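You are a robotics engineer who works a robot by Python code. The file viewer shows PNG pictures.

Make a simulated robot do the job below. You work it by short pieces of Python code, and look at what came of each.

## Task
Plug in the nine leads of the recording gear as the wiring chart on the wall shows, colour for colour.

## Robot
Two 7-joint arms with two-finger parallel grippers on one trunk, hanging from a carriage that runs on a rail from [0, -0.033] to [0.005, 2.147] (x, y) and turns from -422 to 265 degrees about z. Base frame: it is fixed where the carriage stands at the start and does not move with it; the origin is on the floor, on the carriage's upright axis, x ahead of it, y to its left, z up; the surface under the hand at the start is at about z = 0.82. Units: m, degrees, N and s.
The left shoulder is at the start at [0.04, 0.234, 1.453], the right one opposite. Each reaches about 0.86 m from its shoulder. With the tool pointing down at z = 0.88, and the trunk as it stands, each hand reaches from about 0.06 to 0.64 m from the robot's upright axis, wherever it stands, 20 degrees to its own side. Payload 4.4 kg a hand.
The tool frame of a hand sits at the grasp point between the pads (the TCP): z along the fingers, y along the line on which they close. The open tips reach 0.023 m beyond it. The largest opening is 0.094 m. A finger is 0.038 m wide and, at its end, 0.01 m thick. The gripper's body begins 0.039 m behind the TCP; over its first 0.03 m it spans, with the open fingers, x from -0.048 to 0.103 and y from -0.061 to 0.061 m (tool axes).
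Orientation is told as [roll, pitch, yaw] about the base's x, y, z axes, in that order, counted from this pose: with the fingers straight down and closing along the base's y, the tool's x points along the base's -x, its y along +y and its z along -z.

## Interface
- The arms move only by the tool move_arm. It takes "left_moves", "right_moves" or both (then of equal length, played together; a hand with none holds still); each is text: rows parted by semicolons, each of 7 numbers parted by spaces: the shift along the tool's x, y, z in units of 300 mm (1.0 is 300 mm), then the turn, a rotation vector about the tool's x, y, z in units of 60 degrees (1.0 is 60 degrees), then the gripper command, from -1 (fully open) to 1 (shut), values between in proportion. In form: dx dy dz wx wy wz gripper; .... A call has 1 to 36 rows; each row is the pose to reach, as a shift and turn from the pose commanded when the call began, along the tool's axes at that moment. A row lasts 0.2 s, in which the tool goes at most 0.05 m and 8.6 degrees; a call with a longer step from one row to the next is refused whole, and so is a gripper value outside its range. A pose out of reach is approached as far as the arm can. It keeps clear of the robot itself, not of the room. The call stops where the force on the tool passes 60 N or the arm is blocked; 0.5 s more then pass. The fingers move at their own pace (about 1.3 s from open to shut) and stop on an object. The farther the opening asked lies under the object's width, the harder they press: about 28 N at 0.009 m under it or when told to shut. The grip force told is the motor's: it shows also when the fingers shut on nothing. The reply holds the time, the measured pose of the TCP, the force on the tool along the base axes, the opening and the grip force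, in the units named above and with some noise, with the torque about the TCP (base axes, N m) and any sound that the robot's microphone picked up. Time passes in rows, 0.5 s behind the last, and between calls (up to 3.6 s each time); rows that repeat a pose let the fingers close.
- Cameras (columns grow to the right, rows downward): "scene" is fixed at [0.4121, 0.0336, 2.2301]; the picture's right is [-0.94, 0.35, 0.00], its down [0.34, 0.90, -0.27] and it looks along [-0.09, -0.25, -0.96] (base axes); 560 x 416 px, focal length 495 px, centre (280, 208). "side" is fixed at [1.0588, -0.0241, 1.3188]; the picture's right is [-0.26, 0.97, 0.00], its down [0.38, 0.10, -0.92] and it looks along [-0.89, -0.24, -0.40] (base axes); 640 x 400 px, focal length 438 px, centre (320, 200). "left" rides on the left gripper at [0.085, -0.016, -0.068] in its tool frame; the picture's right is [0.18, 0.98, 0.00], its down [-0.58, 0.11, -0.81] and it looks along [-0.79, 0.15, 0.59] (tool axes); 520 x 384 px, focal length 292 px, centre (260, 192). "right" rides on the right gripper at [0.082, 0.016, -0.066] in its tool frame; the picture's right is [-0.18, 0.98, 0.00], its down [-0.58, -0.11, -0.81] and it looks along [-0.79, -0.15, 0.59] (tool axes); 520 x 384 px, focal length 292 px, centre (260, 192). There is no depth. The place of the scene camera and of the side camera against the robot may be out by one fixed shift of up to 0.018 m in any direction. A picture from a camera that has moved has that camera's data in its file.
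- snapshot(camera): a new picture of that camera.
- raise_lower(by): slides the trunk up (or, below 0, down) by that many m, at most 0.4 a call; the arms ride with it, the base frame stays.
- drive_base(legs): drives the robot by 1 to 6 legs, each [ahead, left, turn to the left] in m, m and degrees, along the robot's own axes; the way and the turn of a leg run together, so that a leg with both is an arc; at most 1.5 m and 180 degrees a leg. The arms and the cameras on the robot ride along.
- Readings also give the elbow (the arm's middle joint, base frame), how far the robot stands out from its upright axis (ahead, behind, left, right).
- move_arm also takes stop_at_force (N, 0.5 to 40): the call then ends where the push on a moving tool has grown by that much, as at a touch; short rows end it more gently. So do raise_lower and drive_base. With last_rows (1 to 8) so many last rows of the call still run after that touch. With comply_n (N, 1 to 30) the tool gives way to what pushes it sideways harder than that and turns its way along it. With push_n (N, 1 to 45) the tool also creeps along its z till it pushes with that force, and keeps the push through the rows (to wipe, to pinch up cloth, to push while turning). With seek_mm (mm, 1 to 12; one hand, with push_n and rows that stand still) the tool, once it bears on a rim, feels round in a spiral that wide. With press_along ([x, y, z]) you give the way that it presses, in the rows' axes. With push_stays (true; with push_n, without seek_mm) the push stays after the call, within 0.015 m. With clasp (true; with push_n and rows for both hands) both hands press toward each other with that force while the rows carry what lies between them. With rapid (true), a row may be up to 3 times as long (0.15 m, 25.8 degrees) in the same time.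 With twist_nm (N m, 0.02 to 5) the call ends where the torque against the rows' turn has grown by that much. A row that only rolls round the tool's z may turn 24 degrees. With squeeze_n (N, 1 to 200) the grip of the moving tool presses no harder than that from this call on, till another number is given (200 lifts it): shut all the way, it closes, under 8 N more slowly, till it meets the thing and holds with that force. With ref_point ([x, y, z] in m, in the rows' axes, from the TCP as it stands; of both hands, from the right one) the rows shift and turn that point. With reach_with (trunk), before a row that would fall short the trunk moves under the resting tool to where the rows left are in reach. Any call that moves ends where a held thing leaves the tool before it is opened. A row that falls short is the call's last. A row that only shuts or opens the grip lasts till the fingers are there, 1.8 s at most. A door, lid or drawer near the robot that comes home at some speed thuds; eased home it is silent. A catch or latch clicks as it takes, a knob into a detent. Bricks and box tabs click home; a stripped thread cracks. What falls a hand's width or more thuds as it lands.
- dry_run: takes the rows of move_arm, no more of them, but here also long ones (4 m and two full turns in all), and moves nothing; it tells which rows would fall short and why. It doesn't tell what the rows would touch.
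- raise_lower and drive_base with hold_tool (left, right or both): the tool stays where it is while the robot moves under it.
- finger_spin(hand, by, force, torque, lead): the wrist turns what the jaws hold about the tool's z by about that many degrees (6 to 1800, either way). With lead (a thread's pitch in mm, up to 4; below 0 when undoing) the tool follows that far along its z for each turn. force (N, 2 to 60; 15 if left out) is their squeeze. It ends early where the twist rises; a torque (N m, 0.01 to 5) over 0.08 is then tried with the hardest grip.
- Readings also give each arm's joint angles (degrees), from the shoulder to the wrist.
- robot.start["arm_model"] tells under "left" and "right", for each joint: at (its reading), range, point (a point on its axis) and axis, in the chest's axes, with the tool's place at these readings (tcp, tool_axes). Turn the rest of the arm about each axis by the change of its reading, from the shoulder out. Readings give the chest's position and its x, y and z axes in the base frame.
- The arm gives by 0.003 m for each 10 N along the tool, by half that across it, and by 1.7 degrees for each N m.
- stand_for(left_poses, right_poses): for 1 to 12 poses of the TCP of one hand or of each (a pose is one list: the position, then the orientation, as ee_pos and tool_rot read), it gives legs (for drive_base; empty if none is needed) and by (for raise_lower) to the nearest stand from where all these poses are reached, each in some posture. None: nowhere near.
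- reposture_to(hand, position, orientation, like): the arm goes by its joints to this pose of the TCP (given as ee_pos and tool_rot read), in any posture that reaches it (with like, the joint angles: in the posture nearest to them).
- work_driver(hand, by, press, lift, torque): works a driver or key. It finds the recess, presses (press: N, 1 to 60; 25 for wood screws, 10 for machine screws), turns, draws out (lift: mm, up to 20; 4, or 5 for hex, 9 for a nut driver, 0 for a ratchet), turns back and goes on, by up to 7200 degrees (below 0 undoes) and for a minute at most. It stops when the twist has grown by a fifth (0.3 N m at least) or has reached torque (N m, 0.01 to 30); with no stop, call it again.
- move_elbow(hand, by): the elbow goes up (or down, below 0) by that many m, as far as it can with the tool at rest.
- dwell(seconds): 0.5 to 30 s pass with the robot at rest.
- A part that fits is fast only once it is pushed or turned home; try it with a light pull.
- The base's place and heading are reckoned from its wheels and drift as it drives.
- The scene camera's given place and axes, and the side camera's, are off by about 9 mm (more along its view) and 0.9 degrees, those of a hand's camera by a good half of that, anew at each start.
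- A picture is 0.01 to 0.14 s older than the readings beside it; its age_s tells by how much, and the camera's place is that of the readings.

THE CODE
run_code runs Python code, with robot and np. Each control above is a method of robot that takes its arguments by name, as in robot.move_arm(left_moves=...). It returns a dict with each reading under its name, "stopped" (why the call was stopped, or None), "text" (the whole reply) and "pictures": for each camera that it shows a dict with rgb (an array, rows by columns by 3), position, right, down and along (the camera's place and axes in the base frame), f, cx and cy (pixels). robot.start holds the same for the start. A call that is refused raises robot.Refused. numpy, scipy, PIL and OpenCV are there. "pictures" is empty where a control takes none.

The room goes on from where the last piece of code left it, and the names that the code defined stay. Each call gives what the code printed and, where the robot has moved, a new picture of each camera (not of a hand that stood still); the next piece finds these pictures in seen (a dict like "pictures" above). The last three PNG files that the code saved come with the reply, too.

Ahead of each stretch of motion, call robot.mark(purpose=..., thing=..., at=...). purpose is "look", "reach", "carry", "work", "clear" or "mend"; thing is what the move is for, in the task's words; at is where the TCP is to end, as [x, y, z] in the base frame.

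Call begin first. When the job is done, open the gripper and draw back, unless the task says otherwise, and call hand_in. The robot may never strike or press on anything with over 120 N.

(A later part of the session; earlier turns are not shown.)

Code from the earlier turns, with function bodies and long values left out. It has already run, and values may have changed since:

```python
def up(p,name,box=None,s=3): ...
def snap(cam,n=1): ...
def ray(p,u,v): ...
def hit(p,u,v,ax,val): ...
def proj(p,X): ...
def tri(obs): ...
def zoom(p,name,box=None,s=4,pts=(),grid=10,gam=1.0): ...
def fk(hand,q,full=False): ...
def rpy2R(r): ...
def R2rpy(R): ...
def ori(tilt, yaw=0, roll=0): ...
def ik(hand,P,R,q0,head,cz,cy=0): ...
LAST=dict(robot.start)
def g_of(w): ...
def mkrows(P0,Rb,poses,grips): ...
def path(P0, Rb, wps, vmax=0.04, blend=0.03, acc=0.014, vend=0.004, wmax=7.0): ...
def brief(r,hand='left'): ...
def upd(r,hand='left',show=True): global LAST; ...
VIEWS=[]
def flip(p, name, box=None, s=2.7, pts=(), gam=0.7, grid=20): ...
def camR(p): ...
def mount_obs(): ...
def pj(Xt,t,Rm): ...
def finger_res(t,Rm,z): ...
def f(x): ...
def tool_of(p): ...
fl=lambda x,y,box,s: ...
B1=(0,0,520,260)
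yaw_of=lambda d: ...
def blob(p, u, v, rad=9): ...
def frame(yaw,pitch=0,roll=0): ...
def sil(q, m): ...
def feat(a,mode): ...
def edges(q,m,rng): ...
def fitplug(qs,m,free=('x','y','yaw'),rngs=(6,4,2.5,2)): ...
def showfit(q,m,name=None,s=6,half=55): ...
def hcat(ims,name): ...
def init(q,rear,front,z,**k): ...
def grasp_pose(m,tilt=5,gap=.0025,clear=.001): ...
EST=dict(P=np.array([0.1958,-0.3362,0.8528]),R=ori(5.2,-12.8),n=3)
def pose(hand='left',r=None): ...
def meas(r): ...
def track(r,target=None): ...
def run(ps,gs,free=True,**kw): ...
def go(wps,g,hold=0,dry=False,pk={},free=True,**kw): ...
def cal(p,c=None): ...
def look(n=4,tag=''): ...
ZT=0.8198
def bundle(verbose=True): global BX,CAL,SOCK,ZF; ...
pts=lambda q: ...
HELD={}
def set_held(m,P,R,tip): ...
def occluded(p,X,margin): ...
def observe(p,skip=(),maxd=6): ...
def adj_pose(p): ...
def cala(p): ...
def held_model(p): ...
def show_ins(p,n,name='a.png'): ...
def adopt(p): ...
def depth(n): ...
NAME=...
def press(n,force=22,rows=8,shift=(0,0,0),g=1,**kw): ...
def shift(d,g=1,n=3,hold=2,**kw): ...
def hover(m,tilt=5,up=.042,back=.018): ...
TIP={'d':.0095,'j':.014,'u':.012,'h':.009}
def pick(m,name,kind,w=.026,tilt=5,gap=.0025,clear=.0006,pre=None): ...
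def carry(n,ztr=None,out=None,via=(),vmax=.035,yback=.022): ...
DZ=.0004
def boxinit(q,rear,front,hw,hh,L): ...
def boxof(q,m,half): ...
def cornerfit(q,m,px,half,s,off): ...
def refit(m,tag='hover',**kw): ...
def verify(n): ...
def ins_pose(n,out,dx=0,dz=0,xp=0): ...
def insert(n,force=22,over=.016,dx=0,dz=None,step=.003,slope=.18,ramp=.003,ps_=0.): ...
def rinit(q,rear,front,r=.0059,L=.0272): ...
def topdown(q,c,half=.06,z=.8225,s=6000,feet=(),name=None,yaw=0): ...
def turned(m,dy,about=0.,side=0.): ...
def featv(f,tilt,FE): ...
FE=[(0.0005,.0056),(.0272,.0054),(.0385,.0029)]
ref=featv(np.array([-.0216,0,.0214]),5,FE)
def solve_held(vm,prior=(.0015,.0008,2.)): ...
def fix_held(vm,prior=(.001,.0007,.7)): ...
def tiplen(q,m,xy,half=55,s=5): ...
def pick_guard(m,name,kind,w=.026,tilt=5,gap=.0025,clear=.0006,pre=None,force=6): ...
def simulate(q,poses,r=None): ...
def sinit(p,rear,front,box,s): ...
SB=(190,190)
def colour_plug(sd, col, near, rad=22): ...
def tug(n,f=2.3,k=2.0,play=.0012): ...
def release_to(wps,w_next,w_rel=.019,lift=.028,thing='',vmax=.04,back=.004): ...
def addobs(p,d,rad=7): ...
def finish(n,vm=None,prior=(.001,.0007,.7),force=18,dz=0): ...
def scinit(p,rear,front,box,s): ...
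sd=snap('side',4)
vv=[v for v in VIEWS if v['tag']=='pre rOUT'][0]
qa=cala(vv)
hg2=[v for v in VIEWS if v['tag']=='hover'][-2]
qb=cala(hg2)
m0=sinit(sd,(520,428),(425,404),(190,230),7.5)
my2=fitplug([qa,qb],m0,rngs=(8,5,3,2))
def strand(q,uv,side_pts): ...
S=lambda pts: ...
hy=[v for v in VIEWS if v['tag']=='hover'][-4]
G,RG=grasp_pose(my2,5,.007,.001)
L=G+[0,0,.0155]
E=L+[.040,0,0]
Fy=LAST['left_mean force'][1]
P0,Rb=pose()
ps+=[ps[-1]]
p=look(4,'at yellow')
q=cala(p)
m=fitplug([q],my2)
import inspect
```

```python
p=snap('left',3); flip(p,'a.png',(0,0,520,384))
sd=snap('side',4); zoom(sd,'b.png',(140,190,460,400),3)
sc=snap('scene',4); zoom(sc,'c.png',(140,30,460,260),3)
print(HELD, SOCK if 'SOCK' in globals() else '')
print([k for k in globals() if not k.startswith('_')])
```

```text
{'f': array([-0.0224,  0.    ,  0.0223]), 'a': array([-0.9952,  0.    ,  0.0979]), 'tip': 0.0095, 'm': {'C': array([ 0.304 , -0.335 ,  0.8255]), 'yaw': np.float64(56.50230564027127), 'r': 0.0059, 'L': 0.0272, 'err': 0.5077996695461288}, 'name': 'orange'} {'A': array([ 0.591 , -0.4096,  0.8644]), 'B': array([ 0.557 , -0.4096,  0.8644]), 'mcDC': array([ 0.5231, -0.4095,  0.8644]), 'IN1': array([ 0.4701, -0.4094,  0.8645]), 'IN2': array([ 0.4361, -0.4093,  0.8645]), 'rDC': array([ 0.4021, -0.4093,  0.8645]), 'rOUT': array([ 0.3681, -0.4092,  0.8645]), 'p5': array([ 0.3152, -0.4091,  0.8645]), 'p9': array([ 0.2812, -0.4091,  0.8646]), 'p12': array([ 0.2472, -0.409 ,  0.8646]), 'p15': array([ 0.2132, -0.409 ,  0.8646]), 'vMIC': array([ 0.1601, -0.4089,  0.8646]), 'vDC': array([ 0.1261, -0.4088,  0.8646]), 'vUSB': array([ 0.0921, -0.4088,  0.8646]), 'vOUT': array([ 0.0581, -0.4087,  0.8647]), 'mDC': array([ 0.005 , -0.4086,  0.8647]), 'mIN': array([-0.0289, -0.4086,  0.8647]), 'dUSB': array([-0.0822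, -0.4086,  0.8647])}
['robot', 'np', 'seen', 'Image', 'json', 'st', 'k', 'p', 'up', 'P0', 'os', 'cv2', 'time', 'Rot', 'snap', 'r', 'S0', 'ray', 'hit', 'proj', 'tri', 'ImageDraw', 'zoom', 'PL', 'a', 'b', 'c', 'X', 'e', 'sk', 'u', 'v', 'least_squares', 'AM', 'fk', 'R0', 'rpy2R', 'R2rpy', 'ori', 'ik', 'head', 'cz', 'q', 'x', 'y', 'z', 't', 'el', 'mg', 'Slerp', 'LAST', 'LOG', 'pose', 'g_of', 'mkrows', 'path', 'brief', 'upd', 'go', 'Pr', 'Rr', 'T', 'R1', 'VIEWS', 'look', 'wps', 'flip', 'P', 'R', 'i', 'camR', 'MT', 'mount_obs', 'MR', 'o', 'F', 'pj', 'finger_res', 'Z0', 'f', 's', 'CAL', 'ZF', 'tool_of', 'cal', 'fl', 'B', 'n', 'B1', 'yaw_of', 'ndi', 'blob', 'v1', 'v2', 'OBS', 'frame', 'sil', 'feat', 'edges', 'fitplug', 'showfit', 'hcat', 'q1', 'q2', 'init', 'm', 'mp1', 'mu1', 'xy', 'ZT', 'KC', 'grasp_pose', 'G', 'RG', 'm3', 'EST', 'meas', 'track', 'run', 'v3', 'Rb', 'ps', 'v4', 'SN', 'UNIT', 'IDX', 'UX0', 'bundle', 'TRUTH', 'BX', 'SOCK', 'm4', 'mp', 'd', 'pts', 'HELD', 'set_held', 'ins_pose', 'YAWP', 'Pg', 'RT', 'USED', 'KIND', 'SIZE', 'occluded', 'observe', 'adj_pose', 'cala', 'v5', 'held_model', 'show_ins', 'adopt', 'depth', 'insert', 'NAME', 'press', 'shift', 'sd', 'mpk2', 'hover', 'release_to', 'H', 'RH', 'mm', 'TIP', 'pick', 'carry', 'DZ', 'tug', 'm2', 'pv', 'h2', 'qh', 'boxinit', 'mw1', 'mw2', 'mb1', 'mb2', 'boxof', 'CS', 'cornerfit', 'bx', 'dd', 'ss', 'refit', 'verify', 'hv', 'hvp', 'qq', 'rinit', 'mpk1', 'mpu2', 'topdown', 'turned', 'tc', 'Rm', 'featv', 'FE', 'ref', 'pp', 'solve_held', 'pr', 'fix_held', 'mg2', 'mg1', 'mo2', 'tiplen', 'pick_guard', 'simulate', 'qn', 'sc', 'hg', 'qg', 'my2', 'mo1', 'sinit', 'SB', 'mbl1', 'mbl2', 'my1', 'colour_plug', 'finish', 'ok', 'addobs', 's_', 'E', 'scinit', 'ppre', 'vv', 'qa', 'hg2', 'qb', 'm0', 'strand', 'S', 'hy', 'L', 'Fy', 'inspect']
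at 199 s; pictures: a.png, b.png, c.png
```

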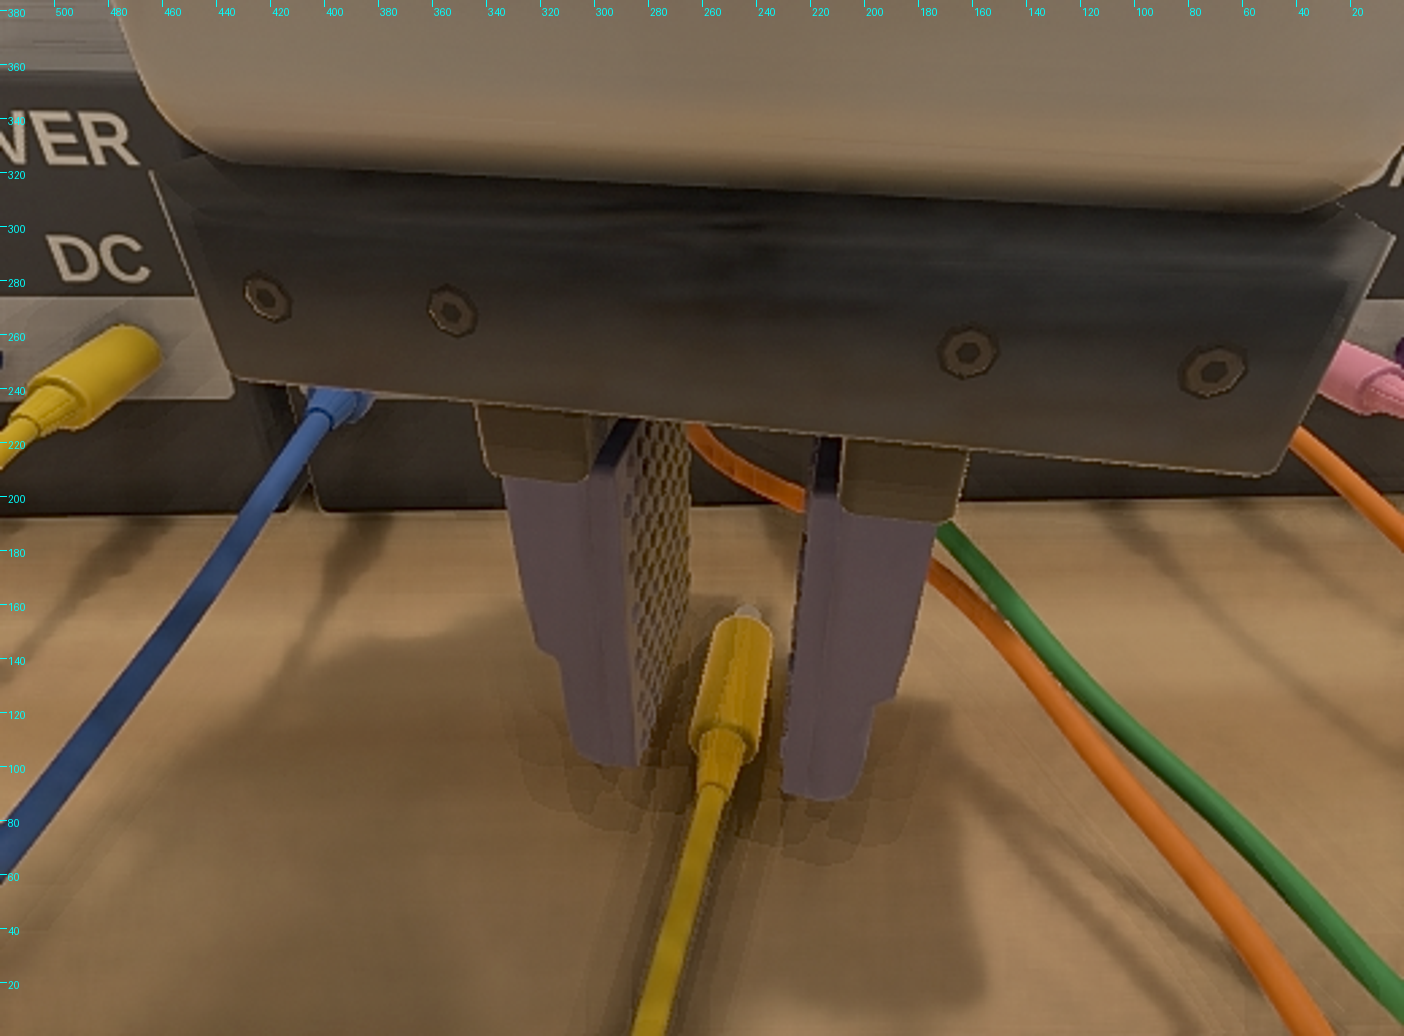

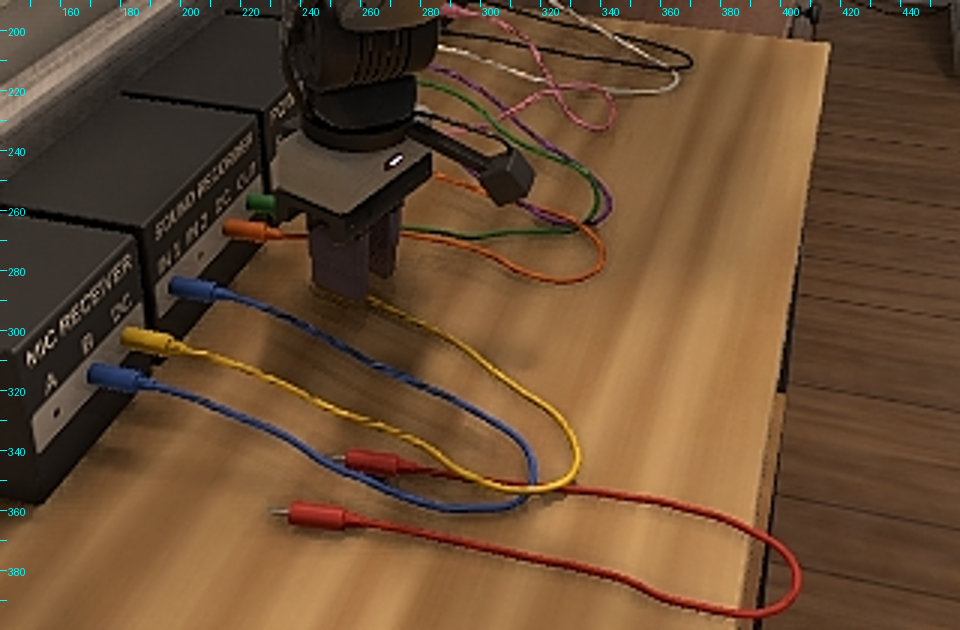

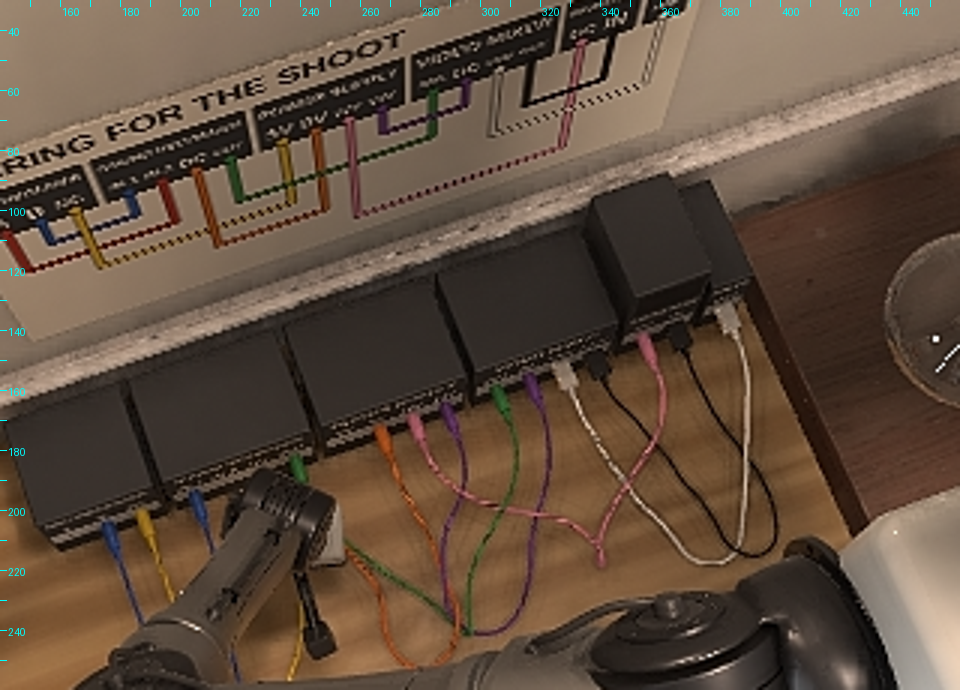

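```python
m=my2
G,RG=grasp_pose(m,5,.007,.001)
robot.mark(purpose='reach',thing='yellow plug',at=G.tolist())
P0,Rb=pose(); ps=path(P0,Rb,[(G,RG)],blend=.012,vmax=.02,vend=.002,acc=.008)
ps+=[ps[-1]]*2; gs=[g_of(.020)]*len(ps); gs[-1]=1
r=run(ps,gs); set_held(m,G,RG,TIP['d']); HELD['name']='yellow'
p=look(3,'held y2'); flip(p,'a.png',(100,0,420,260))
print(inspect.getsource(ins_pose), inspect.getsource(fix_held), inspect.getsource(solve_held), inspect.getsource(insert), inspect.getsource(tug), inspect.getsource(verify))
```

```text
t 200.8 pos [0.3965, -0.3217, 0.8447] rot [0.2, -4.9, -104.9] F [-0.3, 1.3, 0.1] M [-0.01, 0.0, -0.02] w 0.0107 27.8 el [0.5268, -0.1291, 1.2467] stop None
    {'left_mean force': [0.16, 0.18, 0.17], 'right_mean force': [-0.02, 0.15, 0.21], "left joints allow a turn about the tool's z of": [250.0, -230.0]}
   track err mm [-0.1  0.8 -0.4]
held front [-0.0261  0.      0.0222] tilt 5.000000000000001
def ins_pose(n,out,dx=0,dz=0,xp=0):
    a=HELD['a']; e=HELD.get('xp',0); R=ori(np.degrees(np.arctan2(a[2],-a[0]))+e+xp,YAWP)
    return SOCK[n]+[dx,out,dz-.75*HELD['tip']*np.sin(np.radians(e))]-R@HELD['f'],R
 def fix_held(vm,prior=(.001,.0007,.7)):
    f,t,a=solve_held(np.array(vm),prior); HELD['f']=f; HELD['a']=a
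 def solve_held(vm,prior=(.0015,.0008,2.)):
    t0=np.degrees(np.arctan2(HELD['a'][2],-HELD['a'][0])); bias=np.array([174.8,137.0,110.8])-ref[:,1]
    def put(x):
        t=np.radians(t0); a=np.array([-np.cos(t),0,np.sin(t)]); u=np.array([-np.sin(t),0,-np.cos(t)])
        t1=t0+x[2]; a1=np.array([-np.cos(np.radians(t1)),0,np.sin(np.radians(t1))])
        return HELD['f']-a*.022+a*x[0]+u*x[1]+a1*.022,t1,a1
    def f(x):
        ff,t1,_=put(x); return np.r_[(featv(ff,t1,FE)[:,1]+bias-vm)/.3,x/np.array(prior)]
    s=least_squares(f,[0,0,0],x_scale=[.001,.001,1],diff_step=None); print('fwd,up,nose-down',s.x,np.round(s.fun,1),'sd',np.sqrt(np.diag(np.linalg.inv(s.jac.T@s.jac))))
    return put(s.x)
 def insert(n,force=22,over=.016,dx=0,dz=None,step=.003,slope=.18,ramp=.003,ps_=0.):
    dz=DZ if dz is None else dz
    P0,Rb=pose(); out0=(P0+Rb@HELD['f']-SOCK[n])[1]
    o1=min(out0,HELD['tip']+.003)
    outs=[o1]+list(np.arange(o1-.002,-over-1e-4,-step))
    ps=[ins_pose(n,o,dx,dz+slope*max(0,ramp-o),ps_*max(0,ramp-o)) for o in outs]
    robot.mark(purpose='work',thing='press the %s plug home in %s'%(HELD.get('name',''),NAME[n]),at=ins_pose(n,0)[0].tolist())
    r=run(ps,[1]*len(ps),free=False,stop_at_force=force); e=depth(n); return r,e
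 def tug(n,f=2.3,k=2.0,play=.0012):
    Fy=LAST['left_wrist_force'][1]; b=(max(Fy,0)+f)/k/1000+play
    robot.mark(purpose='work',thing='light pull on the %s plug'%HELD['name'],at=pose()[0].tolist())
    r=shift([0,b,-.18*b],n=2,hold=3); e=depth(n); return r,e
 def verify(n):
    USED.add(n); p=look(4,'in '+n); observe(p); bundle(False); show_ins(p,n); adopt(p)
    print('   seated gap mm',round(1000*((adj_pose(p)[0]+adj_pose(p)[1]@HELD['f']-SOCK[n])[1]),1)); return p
at 201 s; pictures: scene, left, side, a.png
```

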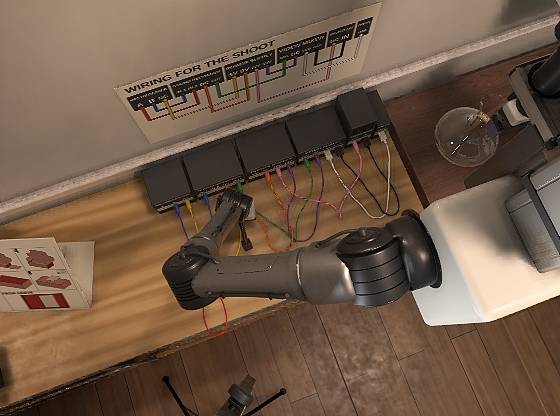

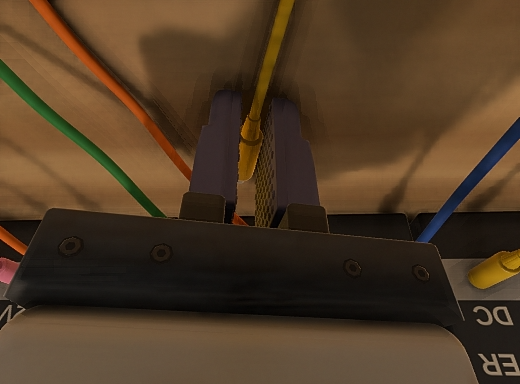

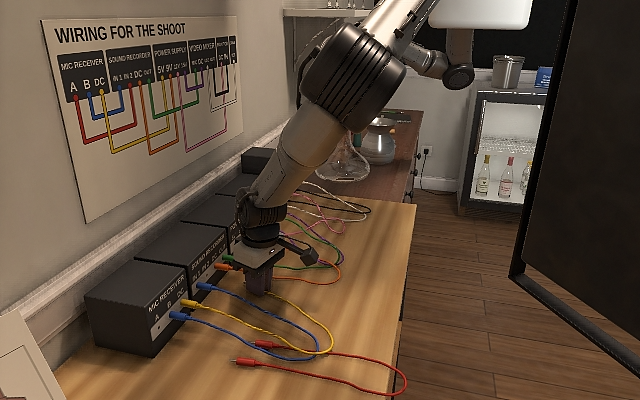

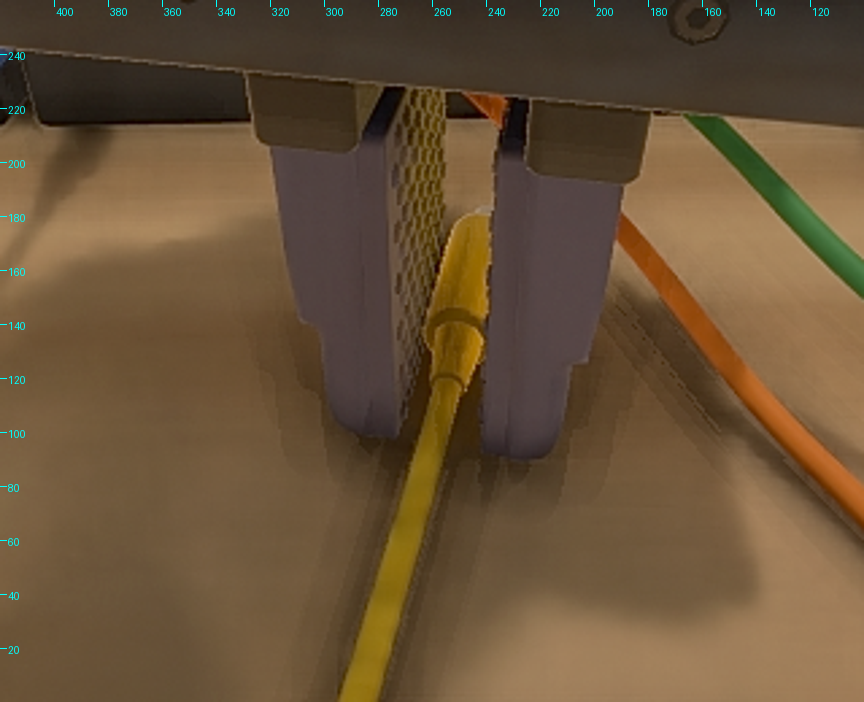

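```python
def carry2(n,pre,ztr=.022,yback=.022,vmax=.035,via=()):
    out=HELD['tip']+.006
    T,RT=ins_pose(n,out,0,DZ); P0,Rb=pose()
    z=T[2]+ztr
    P1=P0+np.array(pre)
    wps=[(P1,Rb),(np.r_[P1[0],P1[1],z],Rb)]+list(via)+[(np.r_[T[0],max(T[1]+yback,min(P1[1],T[1]+.03)),z],RT),(T+[0,.008,0],RT),(T,RT)]
    print(go(wps,1,hold=1,dry=True,pk=dict(blend=.02,vmax=vmax))[:200])
    robot.mark(purpose='carry',thing='%s plug to %s'%(HELD['name'],NAME[n]),at=T.tolist())
    r=go(wps,1,hold=1,pk=dict(blend=.02,vmax=vmax))
    p=look(4,'pre '+n); print(observe(p,skip=(n,))); bundle(); print('adj',np.round(p.get('adj',np.zeros(6))[:3]*1000,1)); show_ins(p,n); adopt(p); return p
ppre=carry2('p5',(.02,.026,.006))
```

```text
every row is in reach
t 203.4 pos [0.3147, -0.365, 0.885] rot [-0.1, -5.1, -90.1] F [0.7, 0.3, -0.6] M [-0.01, 0.0, 0.0] w 0.0106 28.1 el [0.496, -0.1574, 1.2309] stop None
    {"left joints allow a turn about the tool's z of": [260.0, -200.0]}
   track err mm [-0.6  0.8  0.3]
[('IN2', [-0.3, 0.0], np.float64(1.04))]
CAL [ 0.0009  0.0033 -0.0062] [ 0.0418 -0.2054 -0.2213] sp,y,sl,z,zs [ 0.034  -0.4091 -0.0016  0.8646 -0.0004] sd [0.     0.0005 0.001  0.0007 0.0006] ux [ 0.591   0.4701  0.3152  0.1601  0.005  -0.0821] cost 56.184670156451965 563
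adj [0.1 0.1 0. ]
tip-socket mm [-0.1  6.3  0.5]
at 203 s; pictures: scene, left, side, a.png
```

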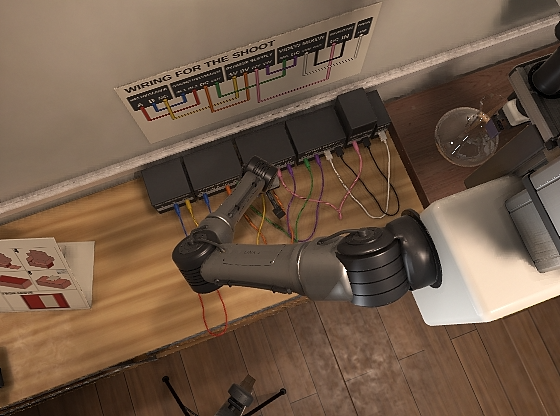

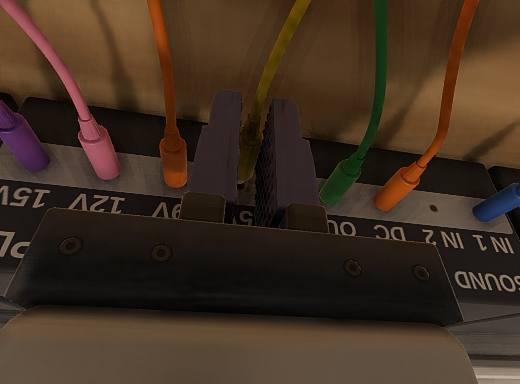

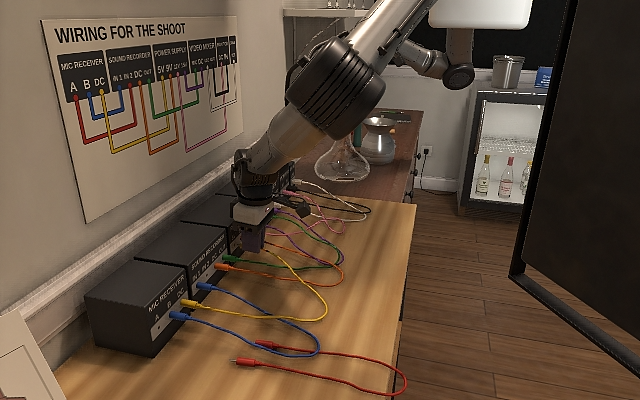

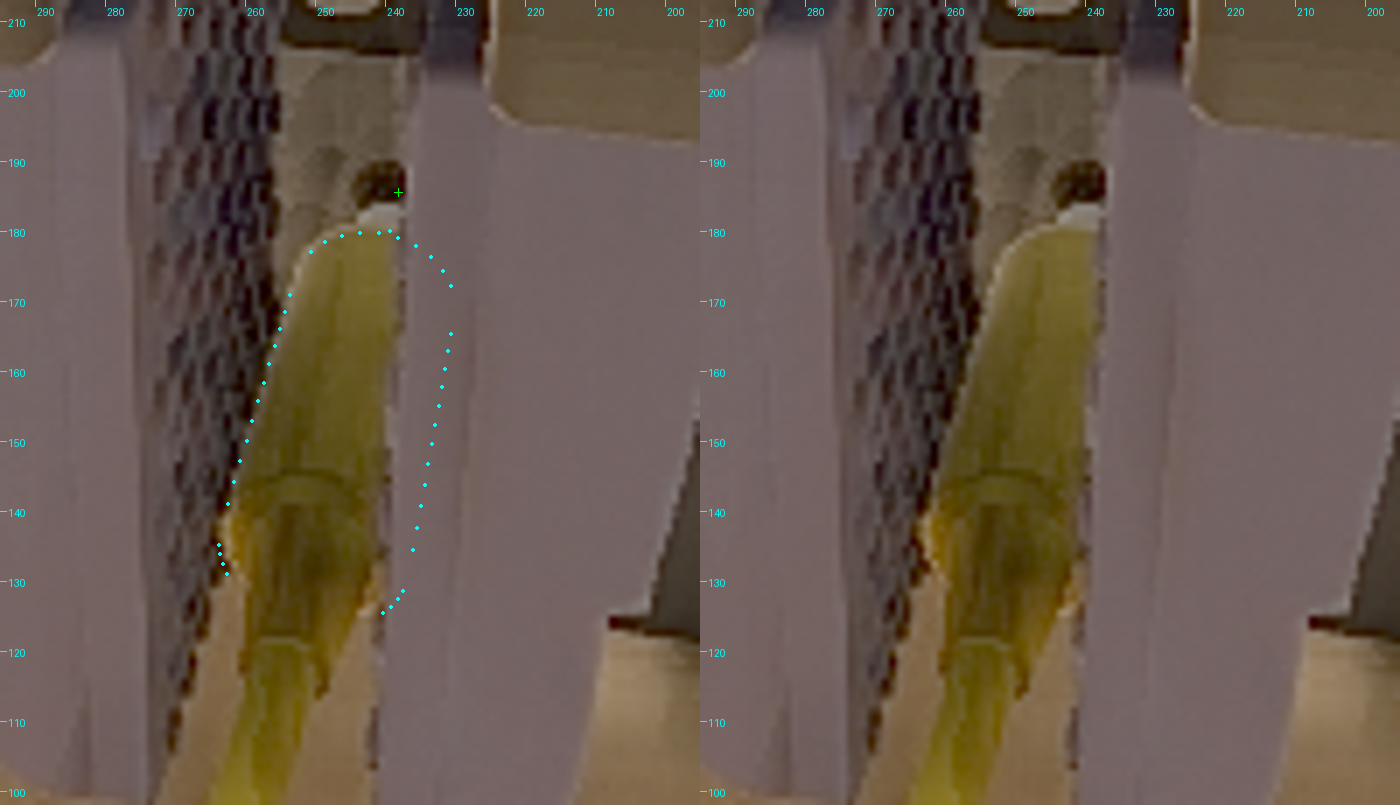

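```python
print(solve_held(np.array([180.7,146,122.]),(.001,.0007,.7)), HELD['f'])
print(ref, FE, DZ)
t0=np.degrees(np.arctan2(HELD['a'][2],-HELD['a'][0]))
print(featv(HELD['f'],t0,FE)[:,1]+np.array([174.8,137.0,110.8])-ref[:,1])
```

```text
fwd,up,nose-down [0.0012 0.0003 0.578 ] [ 0.2  0.3 -0.6  1.2  0.5  0.8] sd [0.0006 0.0005 0.3934]
(array([-0.0273,  0.    ,  0.0222]), np.float64(5.578010177942448), array([-0.9953,  0.    ,  0.0972])) [-0.0261  0.      0.0222]
[[244.1681 174.4589]
 [254.1989 137.0401]
 [258.2443 111.7042]] [(0.0005, 0.0056), (0.0272, 0.0054), (0.0385, 0.0029)] 0.0004
[179.2126 143.4834 118.6764]
at 203 s; pictures: none, as the robot has not moved
```

```python
ok=finish('p5',[180.7,146,122.])
sd=snap('side',4); zoom(sd,'b.png',(140,190,460,400),3)
```

```text
fwd,up,nose-down [0.0012 0.0003 0.578 ] [ 0.2  0.3 -0.6  1.2  0.5  0.8] sd [0.0006 0.0005 0.3934]
t 206.1 pos [0.3152, -0.3805, 0.8849] rot [0.2, -4.4, -90.2] F [0.0, 6.5, -1.4] M [0.12, -0.05, 0.02] w 0.0106 27.5 el [0.4927, -0.17, 1.2317] stop stopped in row 11 (left hand): the force on the tool changed by as much as was asked; the commanded pose now lies on the row's line, as far along as the tool got
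    {"left joints allow a turn about the tool's z of": [260.0, -200.0], 'heard': 'snap', 'stopped in row 11 (left hand)': "the force on the tool changed by as much as was asked; the commanded pose now lies on the row's line, as far along as the tool got"}
   shoulder-socket mm [0.1 0.  0.2]
t 207.2 pos [0.3154, -0.3807, 0.8839] rot [0.0, -5.6, -90.0] F [1.8, -3.1, -5.4] M [0.13, -0.03, 0.02] w 0.0106 27.9 el [0.493, -0.1629, 1.2313] stop None
    {'left_mean force': [1.38, -2.83, -4.89], 'right_mean force': [0.43, 0.21, -0.05], "left joints allow a turn about the tool's z of": [260.0, -200.0]}
   shoulder-socket mm [ 0.5 -0.8  0.1]
tip-socket mm [  0.4 -10.2  -0.2]
   seated gap mm -0.7
OK
at 207 s; pictures: scene, left, side, a.png, b.png
```

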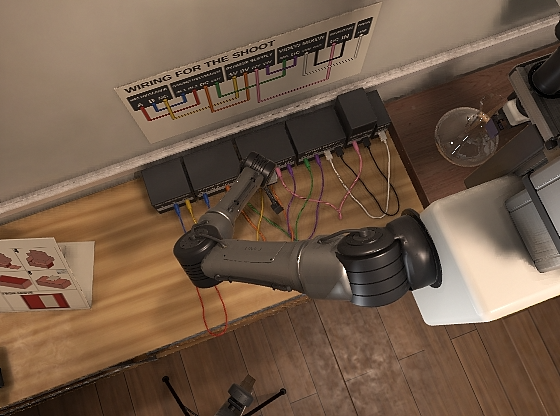

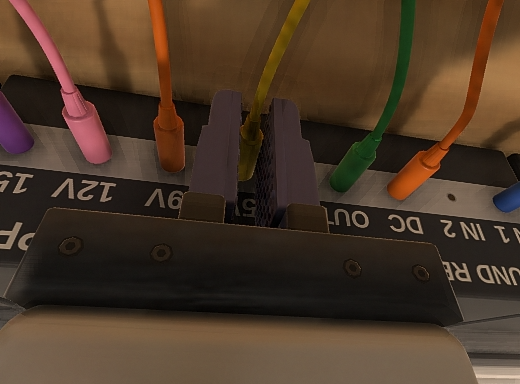

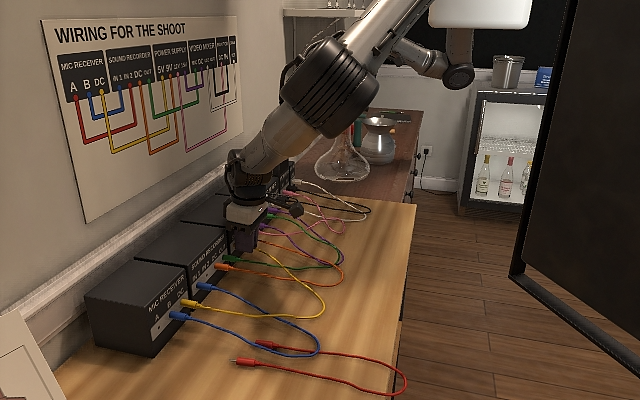

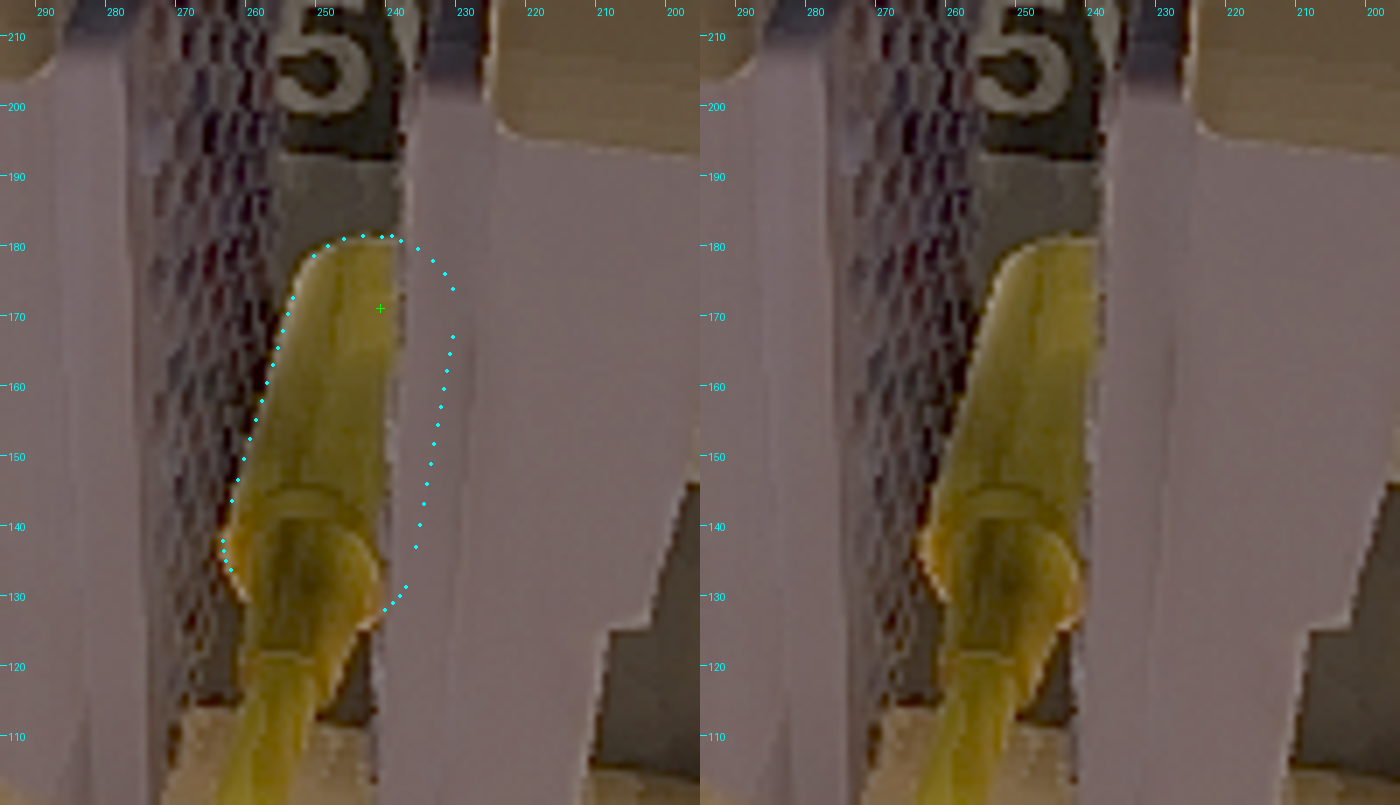

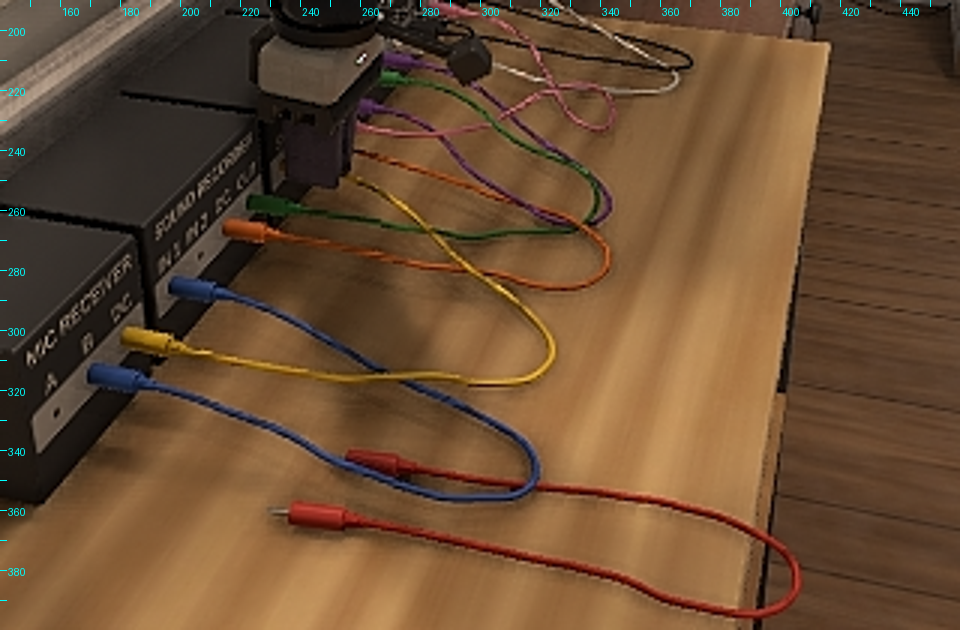

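```python
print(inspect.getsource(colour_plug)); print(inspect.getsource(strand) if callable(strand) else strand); print(SB)
zoom(sd,'a.png',(210,320,340,380),9)
sc=snap('scene',4); zoom(sc,'b.png',(160,190,290,345),6)
mr2=colour_plug(sd,'red',(264,345)); mr1=colour_plug(sd,'red',(246,361)); print(mr2,mr1)
```

```text
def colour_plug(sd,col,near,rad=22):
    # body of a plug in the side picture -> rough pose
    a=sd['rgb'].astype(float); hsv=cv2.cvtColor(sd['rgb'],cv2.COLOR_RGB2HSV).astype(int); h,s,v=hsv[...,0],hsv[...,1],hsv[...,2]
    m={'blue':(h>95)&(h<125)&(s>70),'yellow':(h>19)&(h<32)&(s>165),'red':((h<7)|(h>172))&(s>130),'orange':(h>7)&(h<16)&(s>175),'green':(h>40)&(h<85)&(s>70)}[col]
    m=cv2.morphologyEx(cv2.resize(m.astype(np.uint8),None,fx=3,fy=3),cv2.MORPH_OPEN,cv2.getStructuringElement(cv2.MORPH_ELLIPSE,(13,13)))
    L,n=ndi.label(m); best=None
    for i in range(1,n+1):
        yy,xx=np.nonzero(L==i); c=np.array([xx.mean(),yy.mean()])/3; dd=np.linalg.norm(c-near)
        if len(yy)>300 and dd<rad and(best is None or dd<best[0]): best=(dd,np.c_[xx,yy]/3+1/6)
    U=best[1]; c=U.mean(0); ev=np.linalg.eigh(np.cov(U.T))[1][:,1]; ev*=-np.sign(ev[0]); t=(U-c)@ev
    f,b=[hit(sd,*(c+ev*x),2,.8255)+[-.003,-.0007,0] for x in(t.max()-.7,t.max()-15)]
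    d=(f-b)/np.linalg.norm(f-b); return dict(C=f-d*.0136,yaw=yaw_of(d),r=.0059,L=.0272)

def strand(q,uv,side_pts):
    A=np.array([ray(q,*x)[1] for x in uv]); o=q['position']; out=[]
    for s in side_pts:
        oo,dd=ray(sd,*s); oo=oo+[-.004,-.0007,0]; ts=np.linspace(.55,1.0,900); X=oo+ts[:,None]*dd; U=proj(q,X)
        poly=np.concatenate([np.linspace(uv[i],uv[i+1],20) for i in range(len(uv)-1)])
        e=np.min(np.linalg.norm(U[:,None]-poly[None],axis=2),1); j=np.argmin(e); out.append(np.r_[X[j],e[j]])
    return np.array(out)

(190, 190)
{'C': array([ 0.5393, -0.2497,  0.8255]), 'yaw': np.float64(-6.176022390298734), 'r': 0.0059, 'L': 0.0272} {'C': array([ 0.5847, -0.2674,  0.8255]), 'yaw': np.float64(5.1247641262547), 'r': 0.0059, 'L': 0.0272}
at 207 s; pictures: a.png, b.png
```

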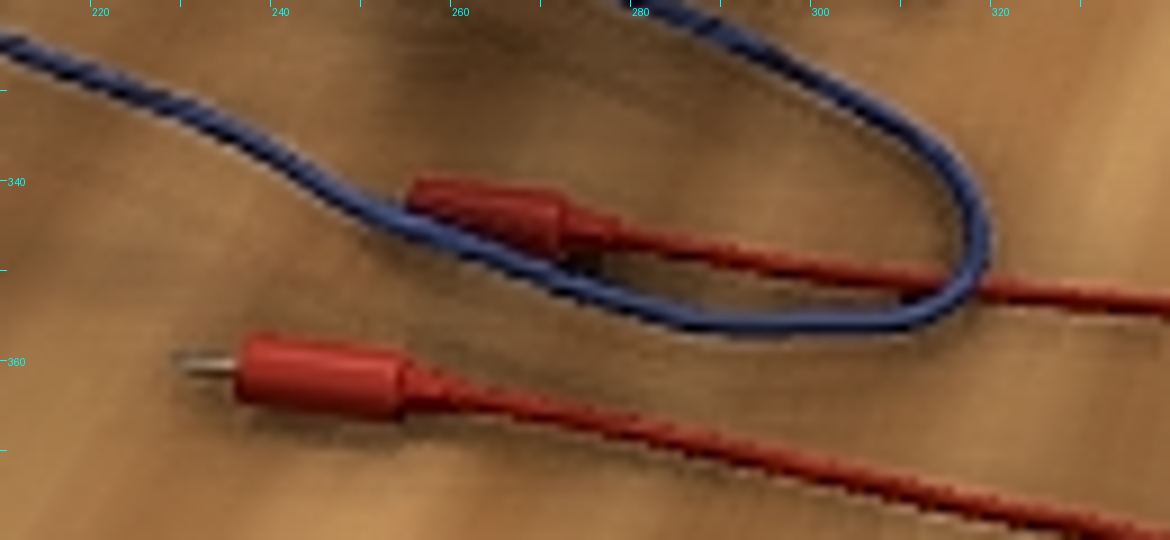

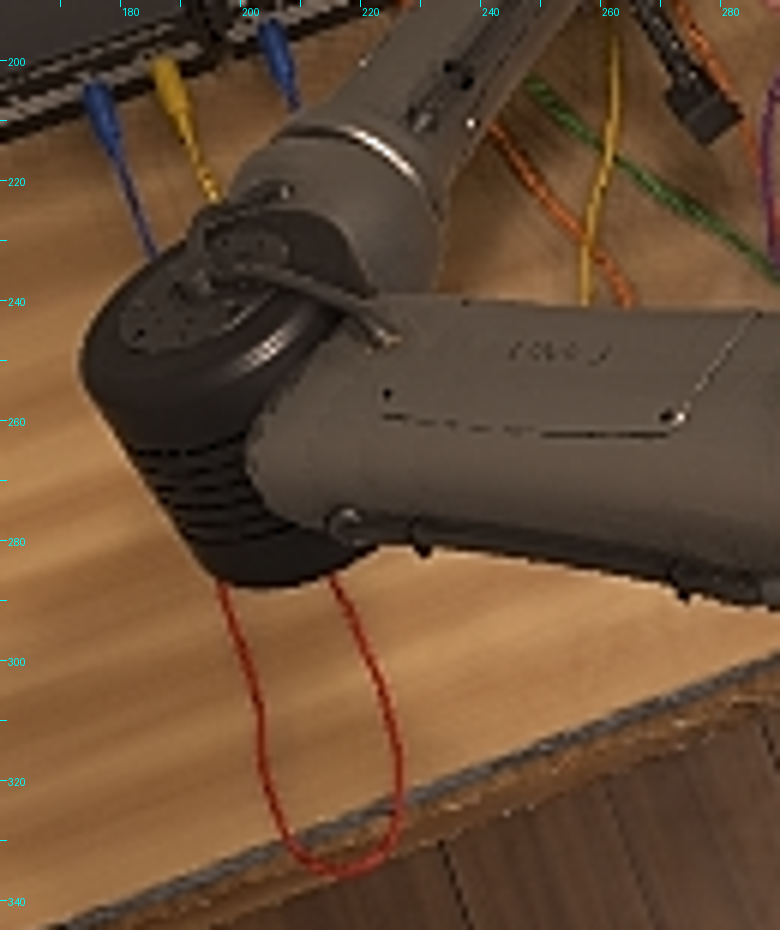

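```python
mr2=dict(C=np.array([.543,-.254,.8255]),yaw=7.,r=.0059,L=.0272)
H,RH=hover(mr2,up=.044,back=.02)
print(go([(pose()[0]+[0,.008,.03],pose()[1]),(H,RH)],0,dry=True)[:200])
r=release_to([(H,RH)],.021,thing='red plug',back=.008,lift=.03)
mr2=refit(mr2,rngs=(9,6,4,2.5,2))
q=cala(VIEWS[-1]); G,RG=grasp_pose(mr2,5,.0025,.001)
topdown(q,G,feet=[(G,RG,.021)],name='c.png',yaw=mr2['yaw'])
```

```text
every row is in reach
t 208.4 pos [0.3154, -0.3809, 0.8839] rot [-0.2, -5.7, -90.0] F [0.3, 0.0, 0.7] M [-0.01, 0.03, -0.02] w 0.0187 0.1 el [0.493, -0.1629, 1.2313] stop None
    {'left_mean force': [0.15, 0.4, -0.44], 'right_mean force': [0.21, 0.28, 0.02], "left joints allow a turn about the tool's z of": [260.0, -200.0]}
t 211.1 pos [0.5394, -0.2246, 0.89] rot [0.2, -5.2, -83.2] F [0.4, -0.2, -0.4] M [0.02, 0.02, 0.02] w 0.0206 0.0 el [0.5896, -0.0569, 1.3374] stop None
    {"left joints allow a turn about the tool's z of": [250.0, -140.0]}
   track err mm [-0.3  0.2  0.8]
[]
plug [ 0.5408 -0.2546  0.8255] 5.1 moved [-2.2 -0.6  0. ] err 0.2
at 211 s; pictures: scene, left, side, a.png, b.png, c.png
```

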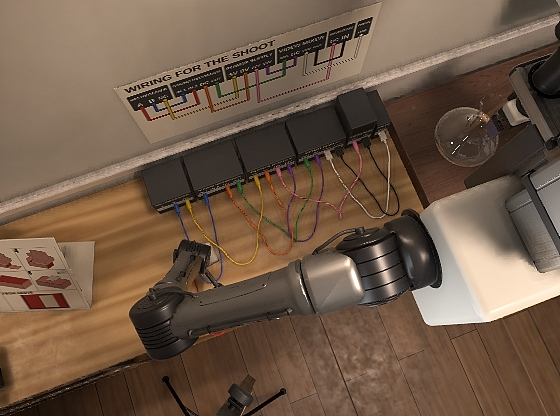

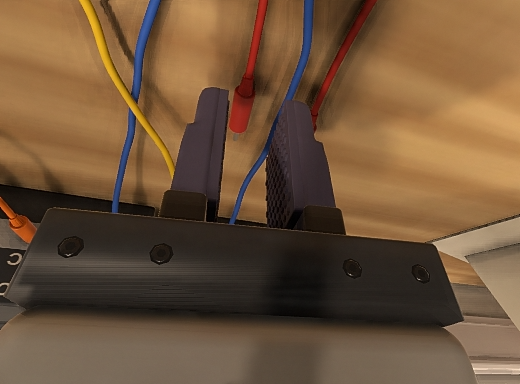

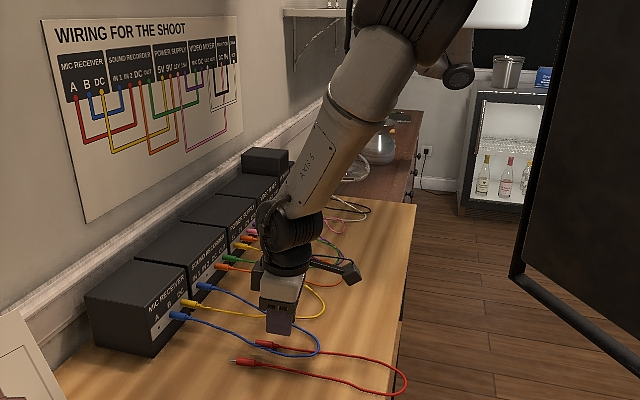

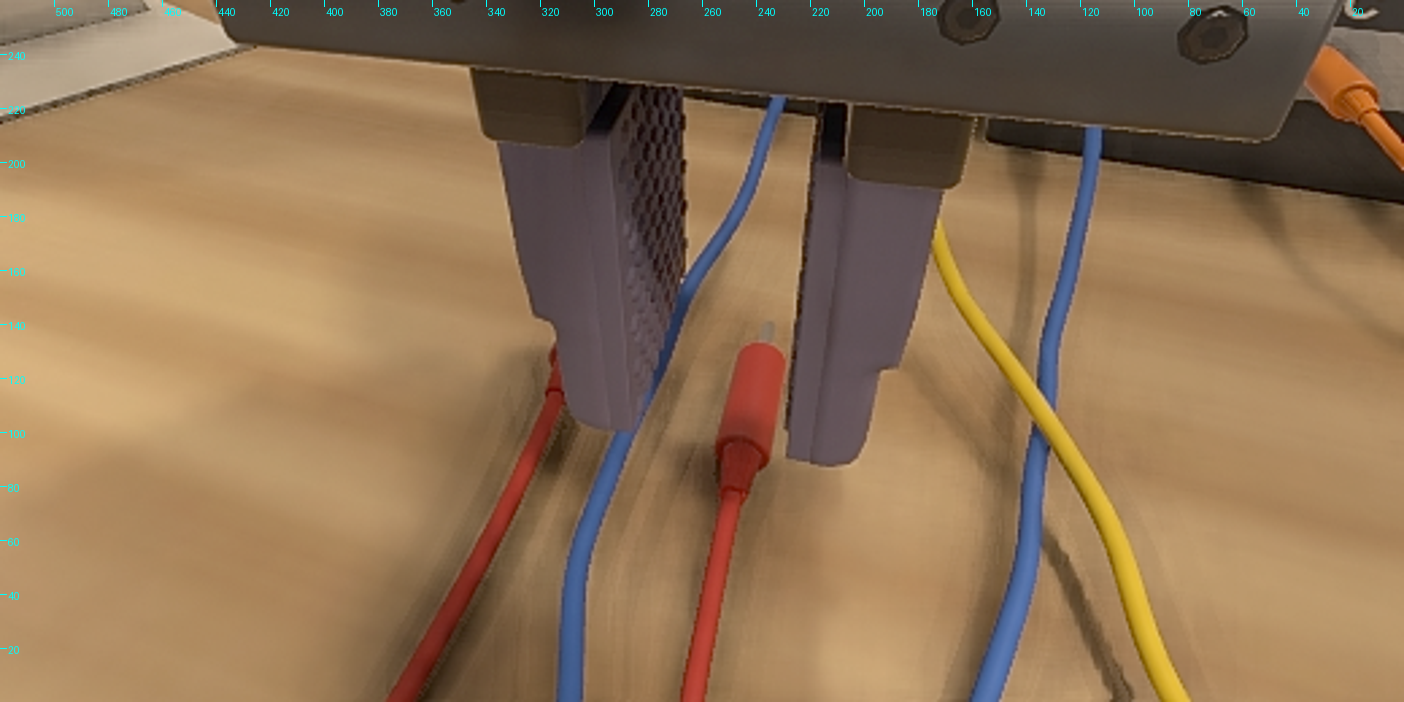

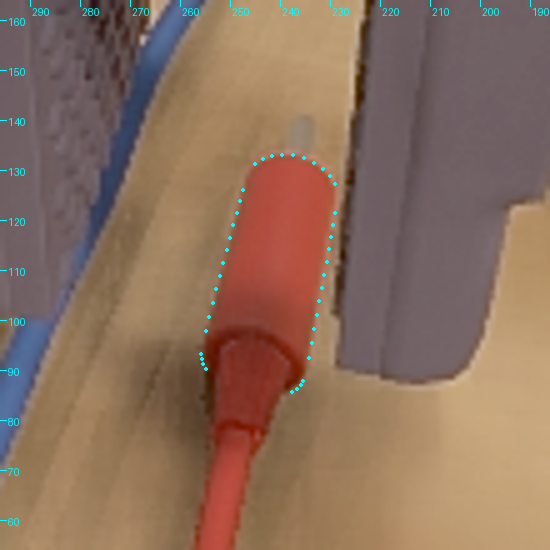

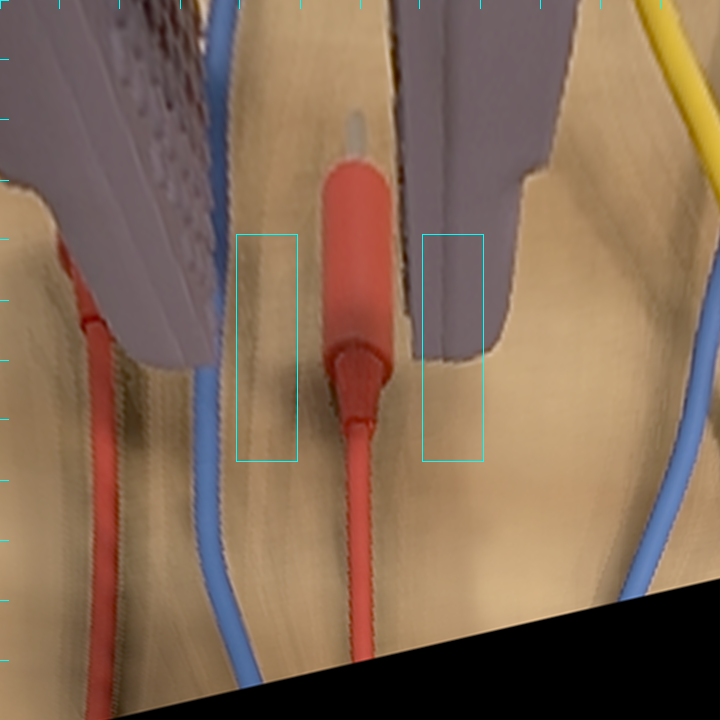

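```python
sd=snap('side',4)
S=strand(q,np.array([(244,190),(255,170),(267,150),(277,120),(289,95),(300,70),(307,45),(309,10)],float),[(230,333),(240,338),(250,343),(260,346.5),(270,350.5),(280,354),(290,356)])
d,s_,u=frame(mr2['yaw'])
for X in S: print(np.round(X,4),'fwd',round(1000*(X[:3]-G)@d,1),'lat',round(1000*(X[:3]-mr2['C'])@s_,1),'h',round(1000*(X[2]-ZT),1))
print(s_)
```

```text
[ 0.5561 -0.3045  0.8503  2.0857] fwd 60.9 lat 10.7 h 30.5
[ 0.5581 -0.2868  0.8459  0.4831] fwd 43.4 lat 14.3 h 26.1
[ 0.5607 -0.269   0.8421  0.4288] fwd 25.9 lat 18.4 h 22.3
[ 0.5601 -0.2527  0.8385  0.535 ] fwd 9.7 lat 19.4 h 18.7
[ 0.56   -0.2364  0.8342  0.5515] fwd -6.6 lat 20.7 h 14.4
[ 0.5603 -0.2199  0.8314  0.3724] fwd -23.0 lat 22.5 h 11.6
[ 0.5585 -0.2043  0.8295  0.5446] fwd -38.7 lat 22.1 h 9.7
[0.996  0.0896 0.    ]
at 211 s; pictures: none, as the robot has not moved
```

```python
m=mr2; G,RG=grasp_pose(m,5,.0025,.001); Z=np.array([0,0,1.])
robot.mark(purpose='reach',thing='red plug',at=G.tolist())
P0,Rb=pose(); ps=path(P0,Rb,[(G-.0045*s_+.030*Z,RG),(G-.0045*s_+.0145*Z,RG),(G-.001*s_+.009*Z,RG),(G-.0003*s_,RG)],blend=.008,vmax=.012,vend=.002,acc=.008)
ps+=[ps[-1]]*2; gs=[g_of(.020)]*len(ps); gs[-1]=1
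print(len(ps))
r=run(ps,gs); set_held(m,G,RG,TIP['j']); HELD['name']='red'
p=look(3,'held r2'); flip(p,'a.png',(100,0,420,260))
sd=snap('side',4); zoom(sd,'b.png',(160,260,420,400),4)
```

```text
9
t 213.6 pos [0.5379, -0.2433, 0.8461] rot [-0.1, -5.0, -84.8] F [-1.2, -1.0, -0.6] M [0.0, -0.02, -0.02] w 0.0106 27.4 el [0.5701, -0.0762, 1.2957] stop None
    {'left_mean force': [-0.05, -0.09, -0.38], 'right_mean force': [0.05, -0.11, 0.15], "left joints allow a turn about the tool's z of": [260.0, -150.0]}
   track err mm [-1.2  1.6  0.8]
held front [-0.0216  0.      0.0218] tilt 5.0
at 214 s; pictures: scene, left, side, a.png, b.png
```

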